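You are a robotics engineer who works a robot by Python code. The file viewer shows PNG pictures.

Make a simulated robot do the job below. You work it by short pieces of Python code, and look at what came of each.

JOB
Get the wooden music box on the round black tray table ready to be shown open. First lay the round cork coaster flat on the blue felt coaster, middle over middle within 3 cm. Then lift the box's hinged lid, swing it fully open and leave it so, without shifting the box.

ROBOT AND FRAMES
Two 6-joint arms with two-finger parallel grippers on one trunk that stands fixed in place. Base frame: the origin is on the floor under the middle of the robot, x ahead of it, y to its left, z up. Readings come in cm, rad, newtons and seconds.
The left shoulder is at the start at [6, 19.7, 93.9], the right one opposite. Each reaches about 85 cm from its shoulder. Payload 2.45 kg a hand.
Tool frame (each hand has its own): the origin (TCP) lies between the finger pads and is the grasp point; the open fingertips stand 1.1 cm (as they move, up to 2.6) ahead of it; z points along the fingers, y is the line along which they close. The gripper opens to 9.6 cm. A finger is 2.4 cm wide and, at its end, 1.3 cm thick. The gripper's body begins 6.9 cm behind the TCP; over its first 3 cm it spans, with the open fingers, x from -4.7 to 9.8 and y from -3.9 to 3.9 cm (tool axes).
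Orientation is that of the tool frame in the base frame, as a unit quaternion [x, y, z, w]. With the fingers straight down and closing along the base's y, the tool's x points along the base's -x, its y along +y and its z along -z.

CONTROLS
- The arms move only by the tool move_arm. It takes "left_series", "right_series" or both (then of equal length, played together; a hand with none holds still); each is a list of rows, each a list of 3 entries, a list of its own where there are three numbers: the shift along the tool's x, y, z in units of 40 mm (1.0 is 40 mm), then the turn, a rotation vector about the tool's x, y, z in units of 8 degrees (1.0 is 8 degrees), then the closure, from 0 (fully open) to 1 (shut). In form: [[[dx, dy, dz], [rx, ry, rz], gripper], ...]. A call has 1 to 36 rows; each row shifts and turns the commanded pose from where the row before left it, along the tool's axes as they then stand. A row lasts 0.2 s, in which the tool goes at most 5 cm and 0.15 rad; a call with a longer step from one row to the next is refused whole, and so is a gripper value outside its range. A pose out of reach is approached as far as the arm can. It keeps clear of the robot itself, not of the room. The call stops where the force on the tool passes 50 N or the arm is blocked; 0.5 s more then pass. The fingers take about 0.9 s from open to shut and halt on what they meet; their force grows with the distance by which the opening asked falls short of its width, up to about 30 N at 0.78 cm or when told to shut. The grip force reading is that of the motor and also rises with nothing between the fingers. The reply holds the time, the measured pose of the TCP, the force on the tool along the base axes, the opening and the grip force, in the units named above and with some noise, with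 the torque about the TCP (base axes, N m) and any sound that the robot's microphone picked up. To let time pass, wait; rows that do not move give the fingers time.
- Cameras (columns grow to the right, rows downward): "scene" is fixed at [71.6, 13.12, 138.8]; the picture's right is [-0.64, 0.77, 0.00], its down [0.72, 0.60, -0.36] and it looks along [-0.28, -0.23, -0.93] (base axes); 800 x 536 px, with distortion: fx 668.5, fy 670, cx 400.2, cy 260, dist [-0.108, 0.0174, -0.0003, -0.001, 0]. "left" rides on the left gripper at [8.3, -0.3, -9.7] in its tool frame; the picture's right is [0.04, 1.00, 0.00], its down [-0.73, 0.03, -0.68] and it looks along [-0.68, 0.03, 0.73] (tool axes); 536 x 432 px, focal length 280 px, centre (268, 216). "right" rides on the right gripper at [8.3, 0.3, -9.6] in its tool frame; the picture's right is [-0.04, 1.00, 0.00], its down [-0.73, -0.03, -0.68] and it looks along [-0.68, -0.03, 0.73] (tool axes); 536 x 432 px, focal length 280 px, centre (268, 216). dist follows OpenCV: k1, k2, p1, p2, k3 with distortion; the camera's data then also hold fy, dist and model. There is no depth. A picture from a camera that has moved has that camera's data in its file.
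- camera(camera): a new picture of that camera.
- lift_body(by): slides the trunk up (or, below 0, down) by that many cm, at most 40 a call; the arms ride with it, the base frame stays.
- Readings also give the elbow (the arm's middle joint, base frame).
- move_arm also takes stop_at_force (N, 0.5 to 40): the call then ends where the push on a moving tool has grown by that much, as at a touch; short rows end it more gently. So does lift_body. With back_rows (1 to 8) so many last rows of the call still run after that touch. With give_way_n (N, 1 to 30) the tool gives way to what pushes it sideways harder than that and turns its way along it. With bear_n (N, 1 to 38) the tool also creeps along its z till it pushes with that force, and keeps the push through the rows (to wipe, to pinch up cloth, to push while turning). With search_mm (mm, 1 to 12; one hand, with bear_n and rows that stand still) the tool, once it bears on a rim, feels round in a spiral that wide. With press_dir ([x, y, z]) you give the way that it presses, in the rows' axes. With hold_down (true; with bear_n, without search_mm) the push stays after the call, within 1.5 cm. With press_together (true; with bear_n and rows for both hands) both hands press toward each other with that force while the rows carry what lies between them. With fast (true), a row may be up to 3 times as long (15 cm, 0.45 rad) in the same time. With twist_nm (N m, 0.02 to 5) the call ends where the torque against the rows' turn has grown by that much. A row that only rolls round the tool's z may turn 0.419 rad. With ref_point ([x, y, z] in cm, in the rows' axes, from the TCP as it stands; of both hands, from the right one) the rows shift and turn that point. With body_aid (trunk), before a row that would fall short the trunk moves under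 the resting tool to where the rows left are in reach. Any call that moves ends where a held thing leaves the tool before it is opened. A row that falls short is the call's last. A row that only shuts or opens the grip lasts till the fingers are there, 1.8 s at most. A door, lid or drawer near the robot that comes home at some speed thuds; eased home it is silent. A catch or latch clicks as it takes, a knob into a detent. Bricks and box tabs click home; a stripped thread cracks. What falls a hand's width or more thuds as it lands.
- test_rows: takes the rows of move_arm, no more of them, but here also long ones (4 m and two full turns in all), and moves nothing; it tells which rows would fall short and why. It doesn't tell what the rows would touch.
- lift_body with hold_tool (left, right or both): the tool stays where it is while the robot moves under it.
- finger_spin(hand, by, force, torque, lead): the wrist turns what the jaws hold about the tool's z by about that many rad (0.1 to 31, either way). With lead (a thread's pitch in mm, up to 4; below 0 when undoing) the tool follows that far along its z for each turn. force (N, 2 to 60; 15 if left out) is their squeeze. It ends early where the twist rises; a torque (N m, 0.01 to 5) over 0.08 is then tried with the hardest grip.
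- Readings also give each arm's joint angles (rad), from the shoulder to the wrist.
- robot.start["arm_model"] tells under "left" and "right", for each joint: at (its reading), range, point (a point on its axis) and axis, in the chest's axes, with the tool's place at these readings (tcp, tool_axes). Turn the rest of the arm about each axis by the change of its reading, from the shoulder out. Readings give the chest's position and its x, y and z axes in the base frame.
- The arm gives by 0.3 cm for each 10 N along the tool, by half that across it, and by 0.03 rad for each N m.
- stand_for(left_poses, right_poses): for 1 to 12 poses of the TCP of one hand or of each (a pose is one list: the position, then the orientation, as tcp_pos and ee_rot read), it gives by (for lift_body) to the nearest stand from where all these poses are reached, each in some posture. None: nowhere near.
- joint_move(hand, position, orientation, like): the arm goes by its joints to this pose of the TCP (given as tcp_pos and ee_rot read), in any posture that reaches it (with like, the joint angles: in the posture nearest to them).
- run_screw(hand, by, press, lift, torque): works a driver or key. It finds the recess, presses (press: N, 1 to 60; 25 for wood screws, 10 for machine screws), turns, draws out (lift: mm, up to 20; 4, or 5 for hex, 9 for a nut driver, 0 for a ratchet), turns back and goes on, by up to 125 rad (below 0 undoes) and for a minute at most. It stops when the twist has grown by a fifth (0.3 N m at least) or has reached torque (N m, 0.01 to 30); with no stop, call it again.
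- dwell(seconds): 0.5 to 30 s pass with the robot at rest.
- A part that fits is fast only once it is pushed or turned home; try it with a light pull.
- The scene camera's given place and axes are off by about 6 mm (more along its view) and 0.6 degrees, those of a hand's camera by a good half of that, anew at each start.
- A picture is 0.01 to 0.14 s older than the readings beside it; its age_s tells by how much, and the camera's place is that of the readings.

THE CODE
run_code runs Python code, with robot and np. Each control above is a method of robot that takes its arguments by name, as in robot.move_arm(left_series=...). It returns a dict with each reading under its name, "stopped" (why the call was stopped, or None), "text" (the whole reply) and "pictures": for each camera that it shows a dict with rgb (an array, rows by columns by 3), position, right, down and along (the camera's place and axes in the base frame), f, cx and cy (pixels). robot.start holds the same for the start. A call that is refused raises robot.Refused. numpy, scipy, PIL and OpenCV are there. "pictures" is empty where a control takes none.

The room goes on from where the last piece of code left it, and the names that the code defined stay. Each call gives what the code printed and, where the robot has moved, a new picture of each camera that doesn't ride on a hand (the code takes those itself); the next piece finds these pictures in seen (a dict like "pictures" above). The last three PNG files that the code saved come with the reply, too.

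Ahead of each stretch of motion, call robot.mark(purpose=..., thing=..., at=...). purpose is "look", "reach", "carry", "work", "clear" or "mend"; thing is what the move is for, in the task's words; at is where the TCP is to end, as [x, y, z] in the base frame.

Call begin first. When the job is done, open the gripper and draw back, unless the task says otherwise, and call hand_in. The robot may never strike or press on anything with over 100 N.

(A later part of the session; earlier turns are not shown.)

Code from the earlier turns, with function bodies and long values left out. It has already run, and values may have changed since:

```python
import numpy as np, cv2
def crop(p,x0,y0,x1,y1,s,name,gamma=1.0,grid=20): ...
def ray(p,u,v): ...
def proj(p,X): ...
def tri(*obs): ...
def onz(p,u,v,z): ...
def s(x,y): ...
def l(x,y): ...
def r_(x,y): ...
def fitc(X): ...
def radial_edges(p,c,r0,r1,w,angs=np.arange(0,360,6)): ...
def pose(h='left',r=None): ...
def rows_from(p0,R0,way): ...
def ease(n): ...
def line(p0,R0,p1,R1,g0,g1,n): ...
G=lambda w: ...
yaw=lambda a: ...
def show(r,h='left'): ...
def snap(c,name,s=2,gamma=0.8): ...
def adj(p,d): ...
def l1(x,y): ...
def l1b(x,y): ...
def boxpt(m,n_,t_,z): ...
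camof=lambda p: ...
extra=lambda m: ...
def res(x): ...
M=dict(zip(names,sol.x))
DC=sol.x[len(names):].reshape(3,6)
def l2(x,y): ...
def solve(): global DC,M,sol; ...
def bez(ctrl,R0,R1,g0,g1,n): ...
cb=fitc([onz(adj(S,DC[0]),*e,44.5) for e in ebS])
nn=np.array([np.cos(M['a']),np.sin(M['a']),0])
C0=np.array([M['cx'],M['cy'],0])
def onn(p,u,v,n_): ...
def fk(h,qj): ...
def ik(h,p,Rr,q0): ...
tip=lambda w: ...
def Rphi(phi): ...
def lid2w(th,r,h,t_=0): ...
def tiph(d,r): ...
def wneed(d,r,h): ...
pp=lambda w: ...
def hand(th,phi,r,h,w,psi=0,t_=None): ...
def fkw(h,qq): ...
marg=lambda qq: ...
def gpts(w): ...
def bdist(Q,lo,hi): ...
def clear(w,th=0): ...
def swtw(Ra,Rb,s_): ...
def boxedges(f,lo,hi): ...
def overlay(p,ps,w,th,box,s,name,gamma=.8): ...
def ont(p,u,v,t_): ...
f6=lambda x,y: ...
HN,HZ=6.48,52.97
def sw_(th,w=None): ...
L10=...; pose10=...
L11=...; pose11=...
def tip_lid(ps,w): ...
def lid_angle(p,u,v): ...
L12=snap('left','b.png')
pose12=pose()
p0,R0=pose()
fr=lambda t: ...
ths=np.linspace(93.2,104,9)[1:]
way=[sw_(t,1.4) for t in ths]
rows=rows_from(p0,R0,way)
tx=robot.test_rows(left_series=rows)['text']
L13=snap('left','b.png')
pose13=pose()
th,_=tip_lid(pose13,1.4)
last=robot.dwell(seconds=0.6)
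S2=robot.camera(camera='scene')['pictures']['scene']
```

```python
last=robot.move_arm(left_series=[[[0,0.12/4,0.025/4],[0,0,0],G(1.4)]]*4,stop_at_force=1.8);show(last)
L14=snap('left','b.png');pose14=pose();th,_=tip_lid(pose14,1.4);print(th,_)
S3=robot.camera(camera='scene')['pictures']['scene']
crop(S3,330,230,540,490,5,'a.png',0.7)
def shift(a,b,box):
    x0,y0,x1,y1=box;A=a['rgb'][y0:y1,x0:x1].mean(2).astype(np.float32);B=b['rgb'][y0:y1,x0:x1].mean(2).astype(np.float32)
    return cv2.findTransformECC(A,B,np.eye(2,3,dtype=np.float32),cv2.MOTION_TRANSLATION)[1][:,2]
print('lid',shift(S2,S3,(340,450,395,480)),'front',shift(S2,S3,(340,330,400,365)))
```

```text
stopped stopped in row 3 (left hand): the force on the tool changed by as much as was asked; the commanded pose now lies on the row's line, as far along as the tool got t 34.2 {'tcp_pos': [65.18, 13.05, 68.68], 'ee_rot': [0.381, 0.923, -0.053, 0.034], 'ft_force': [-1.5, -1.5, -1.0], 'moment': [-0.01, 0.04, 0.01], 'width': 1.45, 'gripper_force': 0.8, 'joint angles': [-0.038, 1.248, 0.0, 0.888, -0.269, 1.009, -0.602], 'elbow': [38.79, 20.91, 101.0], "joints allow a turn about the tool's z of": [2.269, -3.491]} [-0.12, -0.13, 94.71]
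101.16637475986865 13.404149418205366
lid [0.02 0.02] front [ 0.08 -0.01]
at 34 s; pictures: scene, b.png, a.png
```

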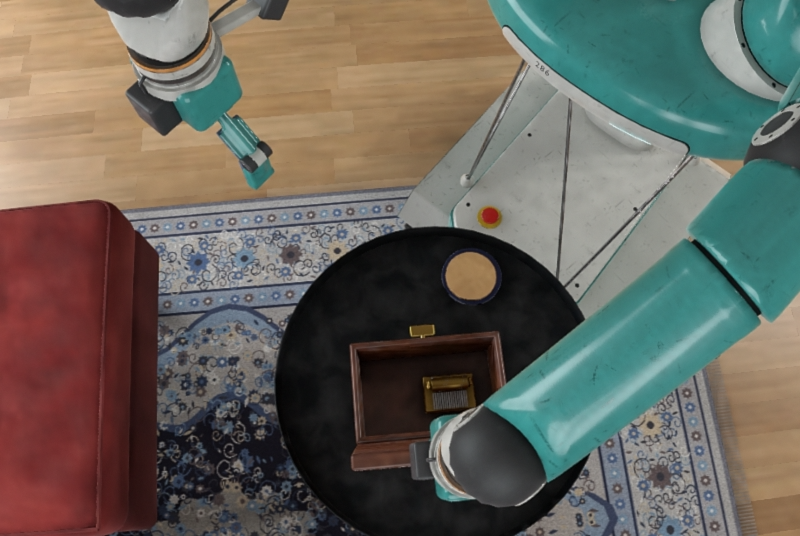

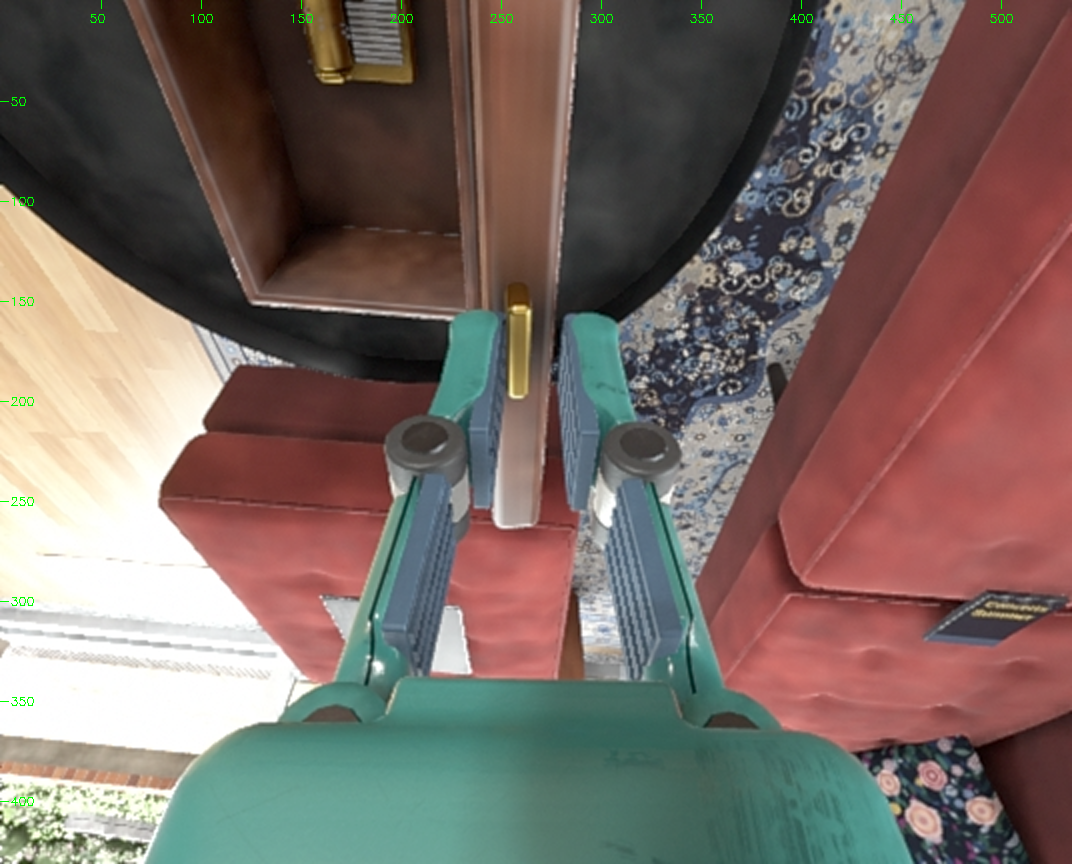

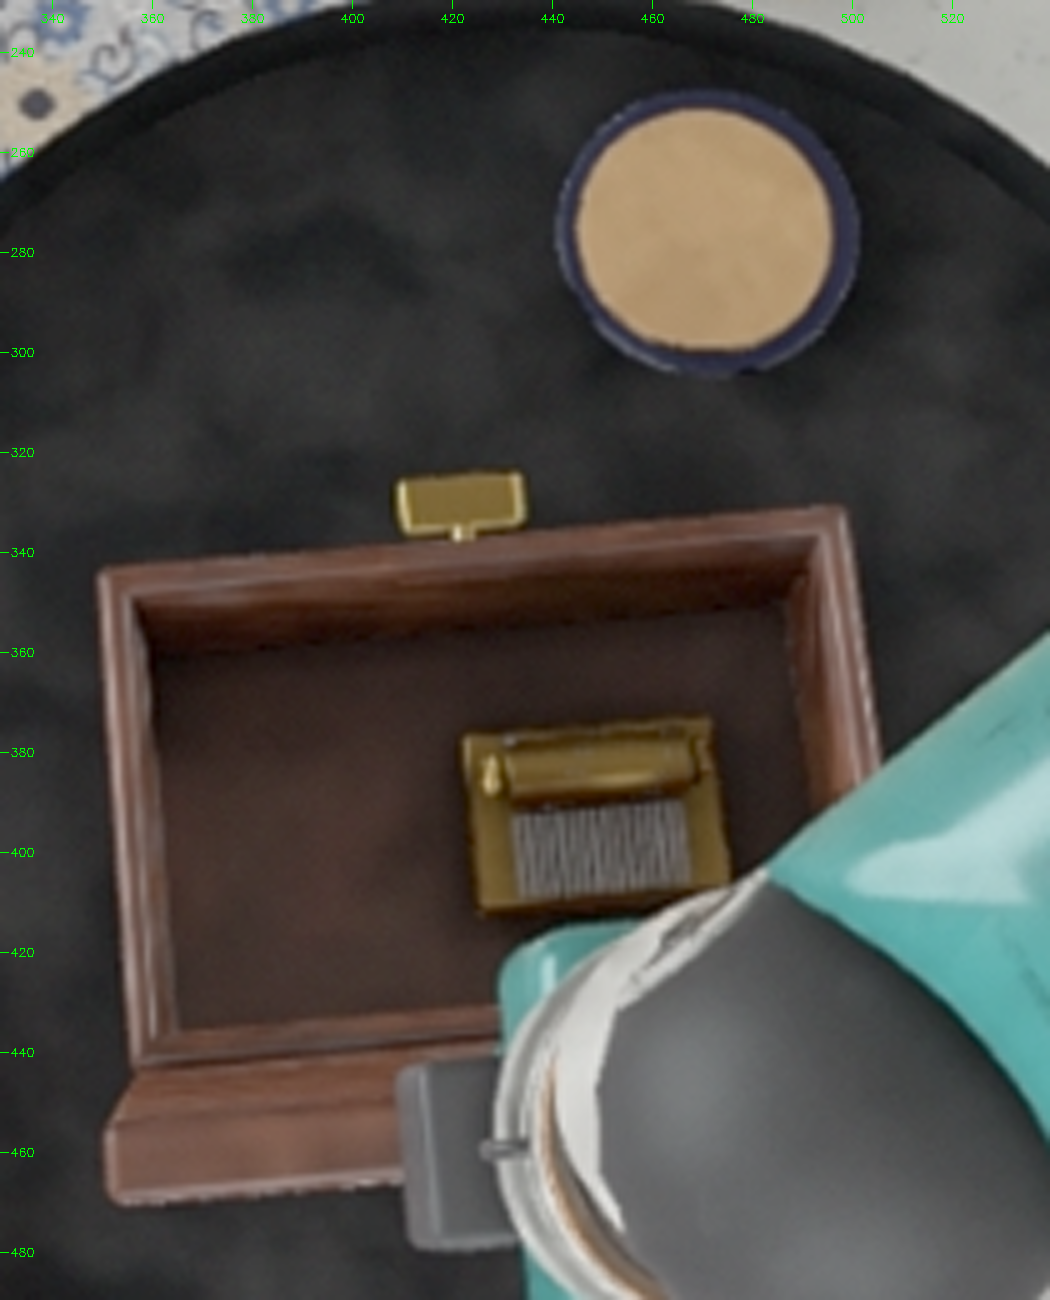

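```python
p0,R0=pose();pe=np.array([53,19,81.])
a=p0+[0,0,0.3]
way=[(a,R0,G(3))]+bez([a,a+[0,0,8],pe+[4,-2,-1],pe],R0,R0,G(4),0,8)
rows=rows_from(p0,R0,way);tx=robot.test_rows(left_series=rows)['text'];print(tx)
if tx.startswith('every'):
    robot.mark(purpose='clear',thing="music box's hinged lid",at=list(pe))
    last=robot.move_arm(left_series=rows);show(last)
S4=robot.camera(camera='scene')['pictures']['scene'];crop(S4,330,230,540,490,5,'a.png',0.7);L15=snap('left','b.png')
print('lid',shift(S3,S4,(340,450,395,480)),'front',shift(S3,S4,(340,330,400,365)))
q=adj(S4,DC[0]);print('cork',fitc([onz(q,*e,45.15) for e in radial_edges(S4,(471,275.5),20,28,(1,1,0))]),'blue',cb)
for k,(n_,t_,px) in {'A':(-M['D'],-M['W'],(97,570)),'B':(-M['D'],M['W'],(846,505))}.items():print(k,boxpt(M,n_,t_,52.8),onz(q,330+px[0]/5-.5,230+px[1]/5-.5,52.8))
```

```text
every row is in reach
stopped None t 36.4 {'tcp_pos': [53.06, 19.09, 81.08], 'ee_rot': [0.382, 0.922, -0.053, 0.034], 'ft_force': [-0.3, 0.4, -0.2], 'moment': [-0.02, 0.01, 0.01], 'width': 9.55, 'gripper_force': 0.0, 'joint angles': [-0.019, 0.641, 0.0, 1.653, -0.302, 0.853, -0.569], 'elbow': [28.75, 27.9, 117.39], "joints allow a turn about the tool's z of": [2.443, -3.491]} [-0.15, -0.14, 94.71]
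lid [ 0.03 -0.02] front [0.02 0.01]
cork (array([40.08, -0.37]), np.float64(3.7834611746447058), np.float64(0.03942432739895642)) blue (array([39.82, -0.36]), np.float64(4.544316202304973), np.float64(0.05775079144430442))
A [60.27 -5.79 52.8 ] [60.36 -5.77 52.8 ]
B [46.33  8.2  52.8 ] [46.4   8.36 52.8 ]
at 36 s; pictures: scene, a.png, b.png
```

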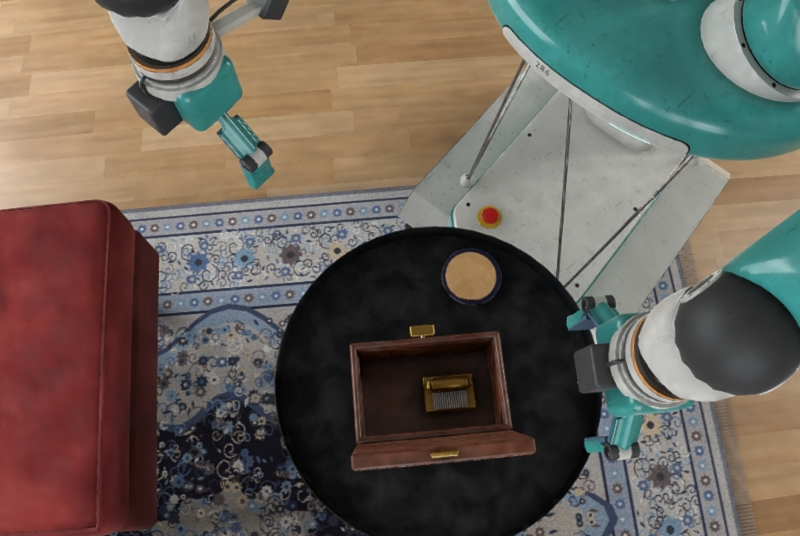

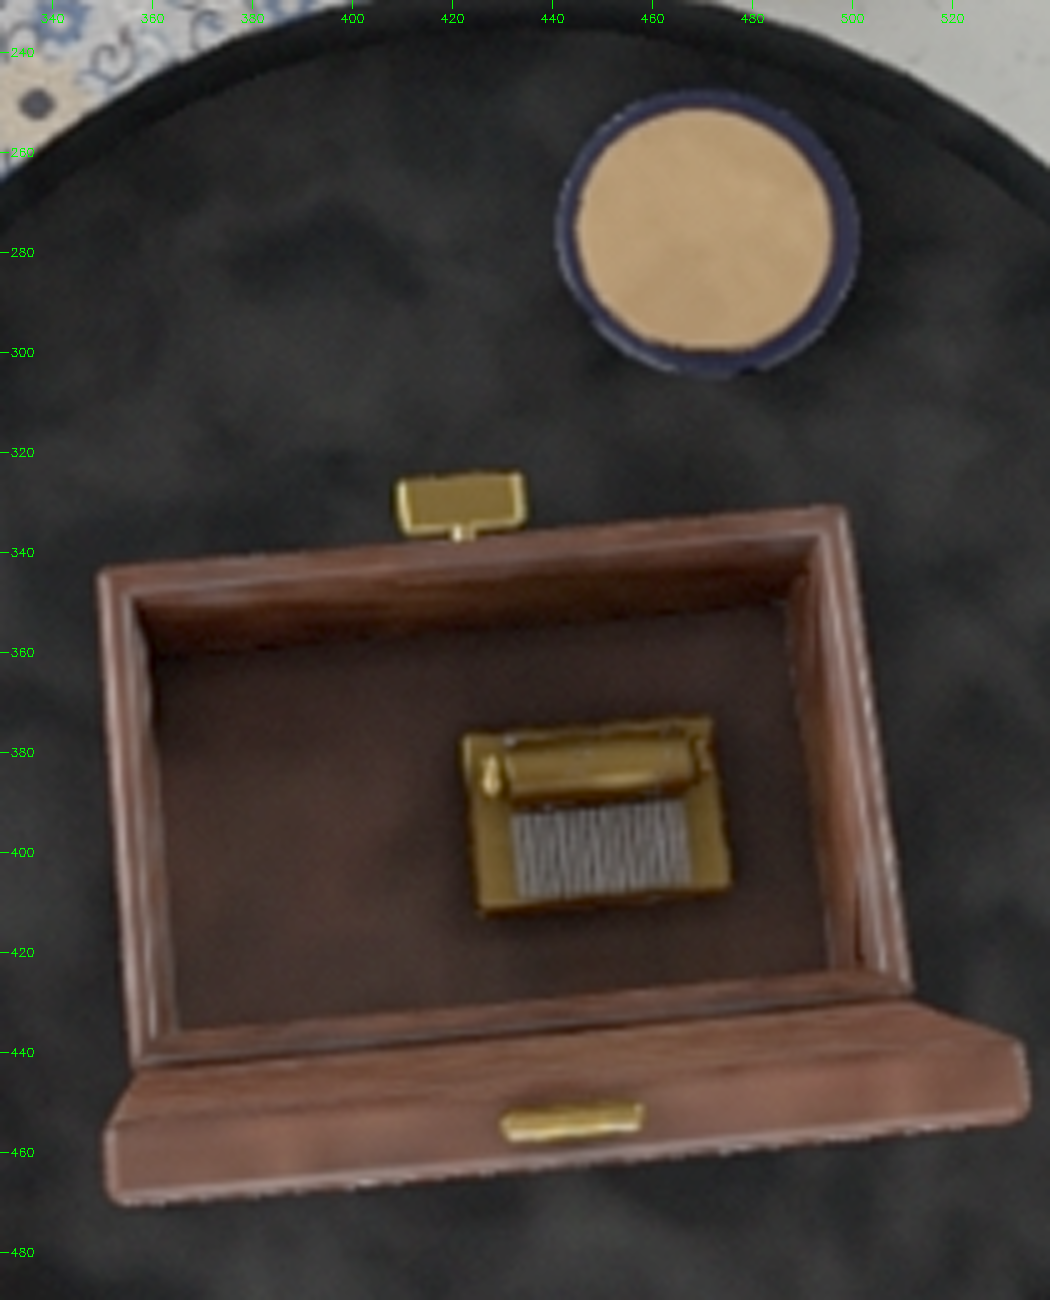

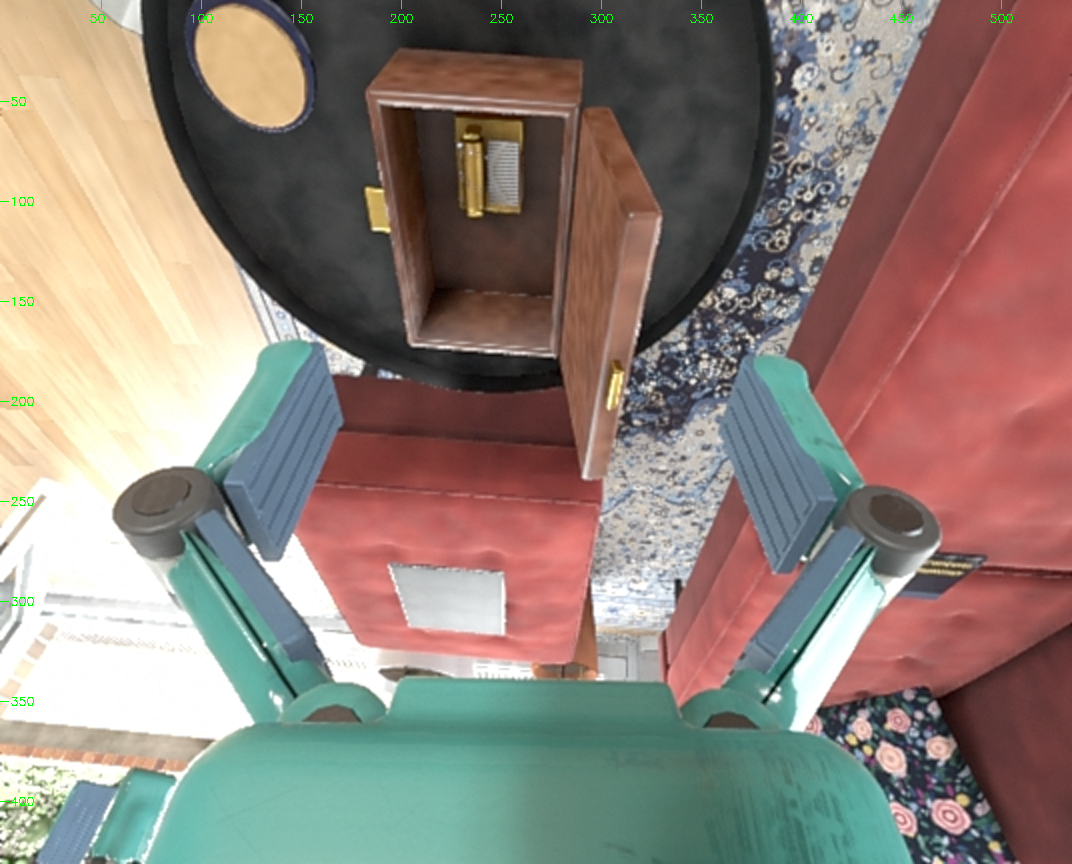

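Request:
hand_in()

```text
Handed in.
```

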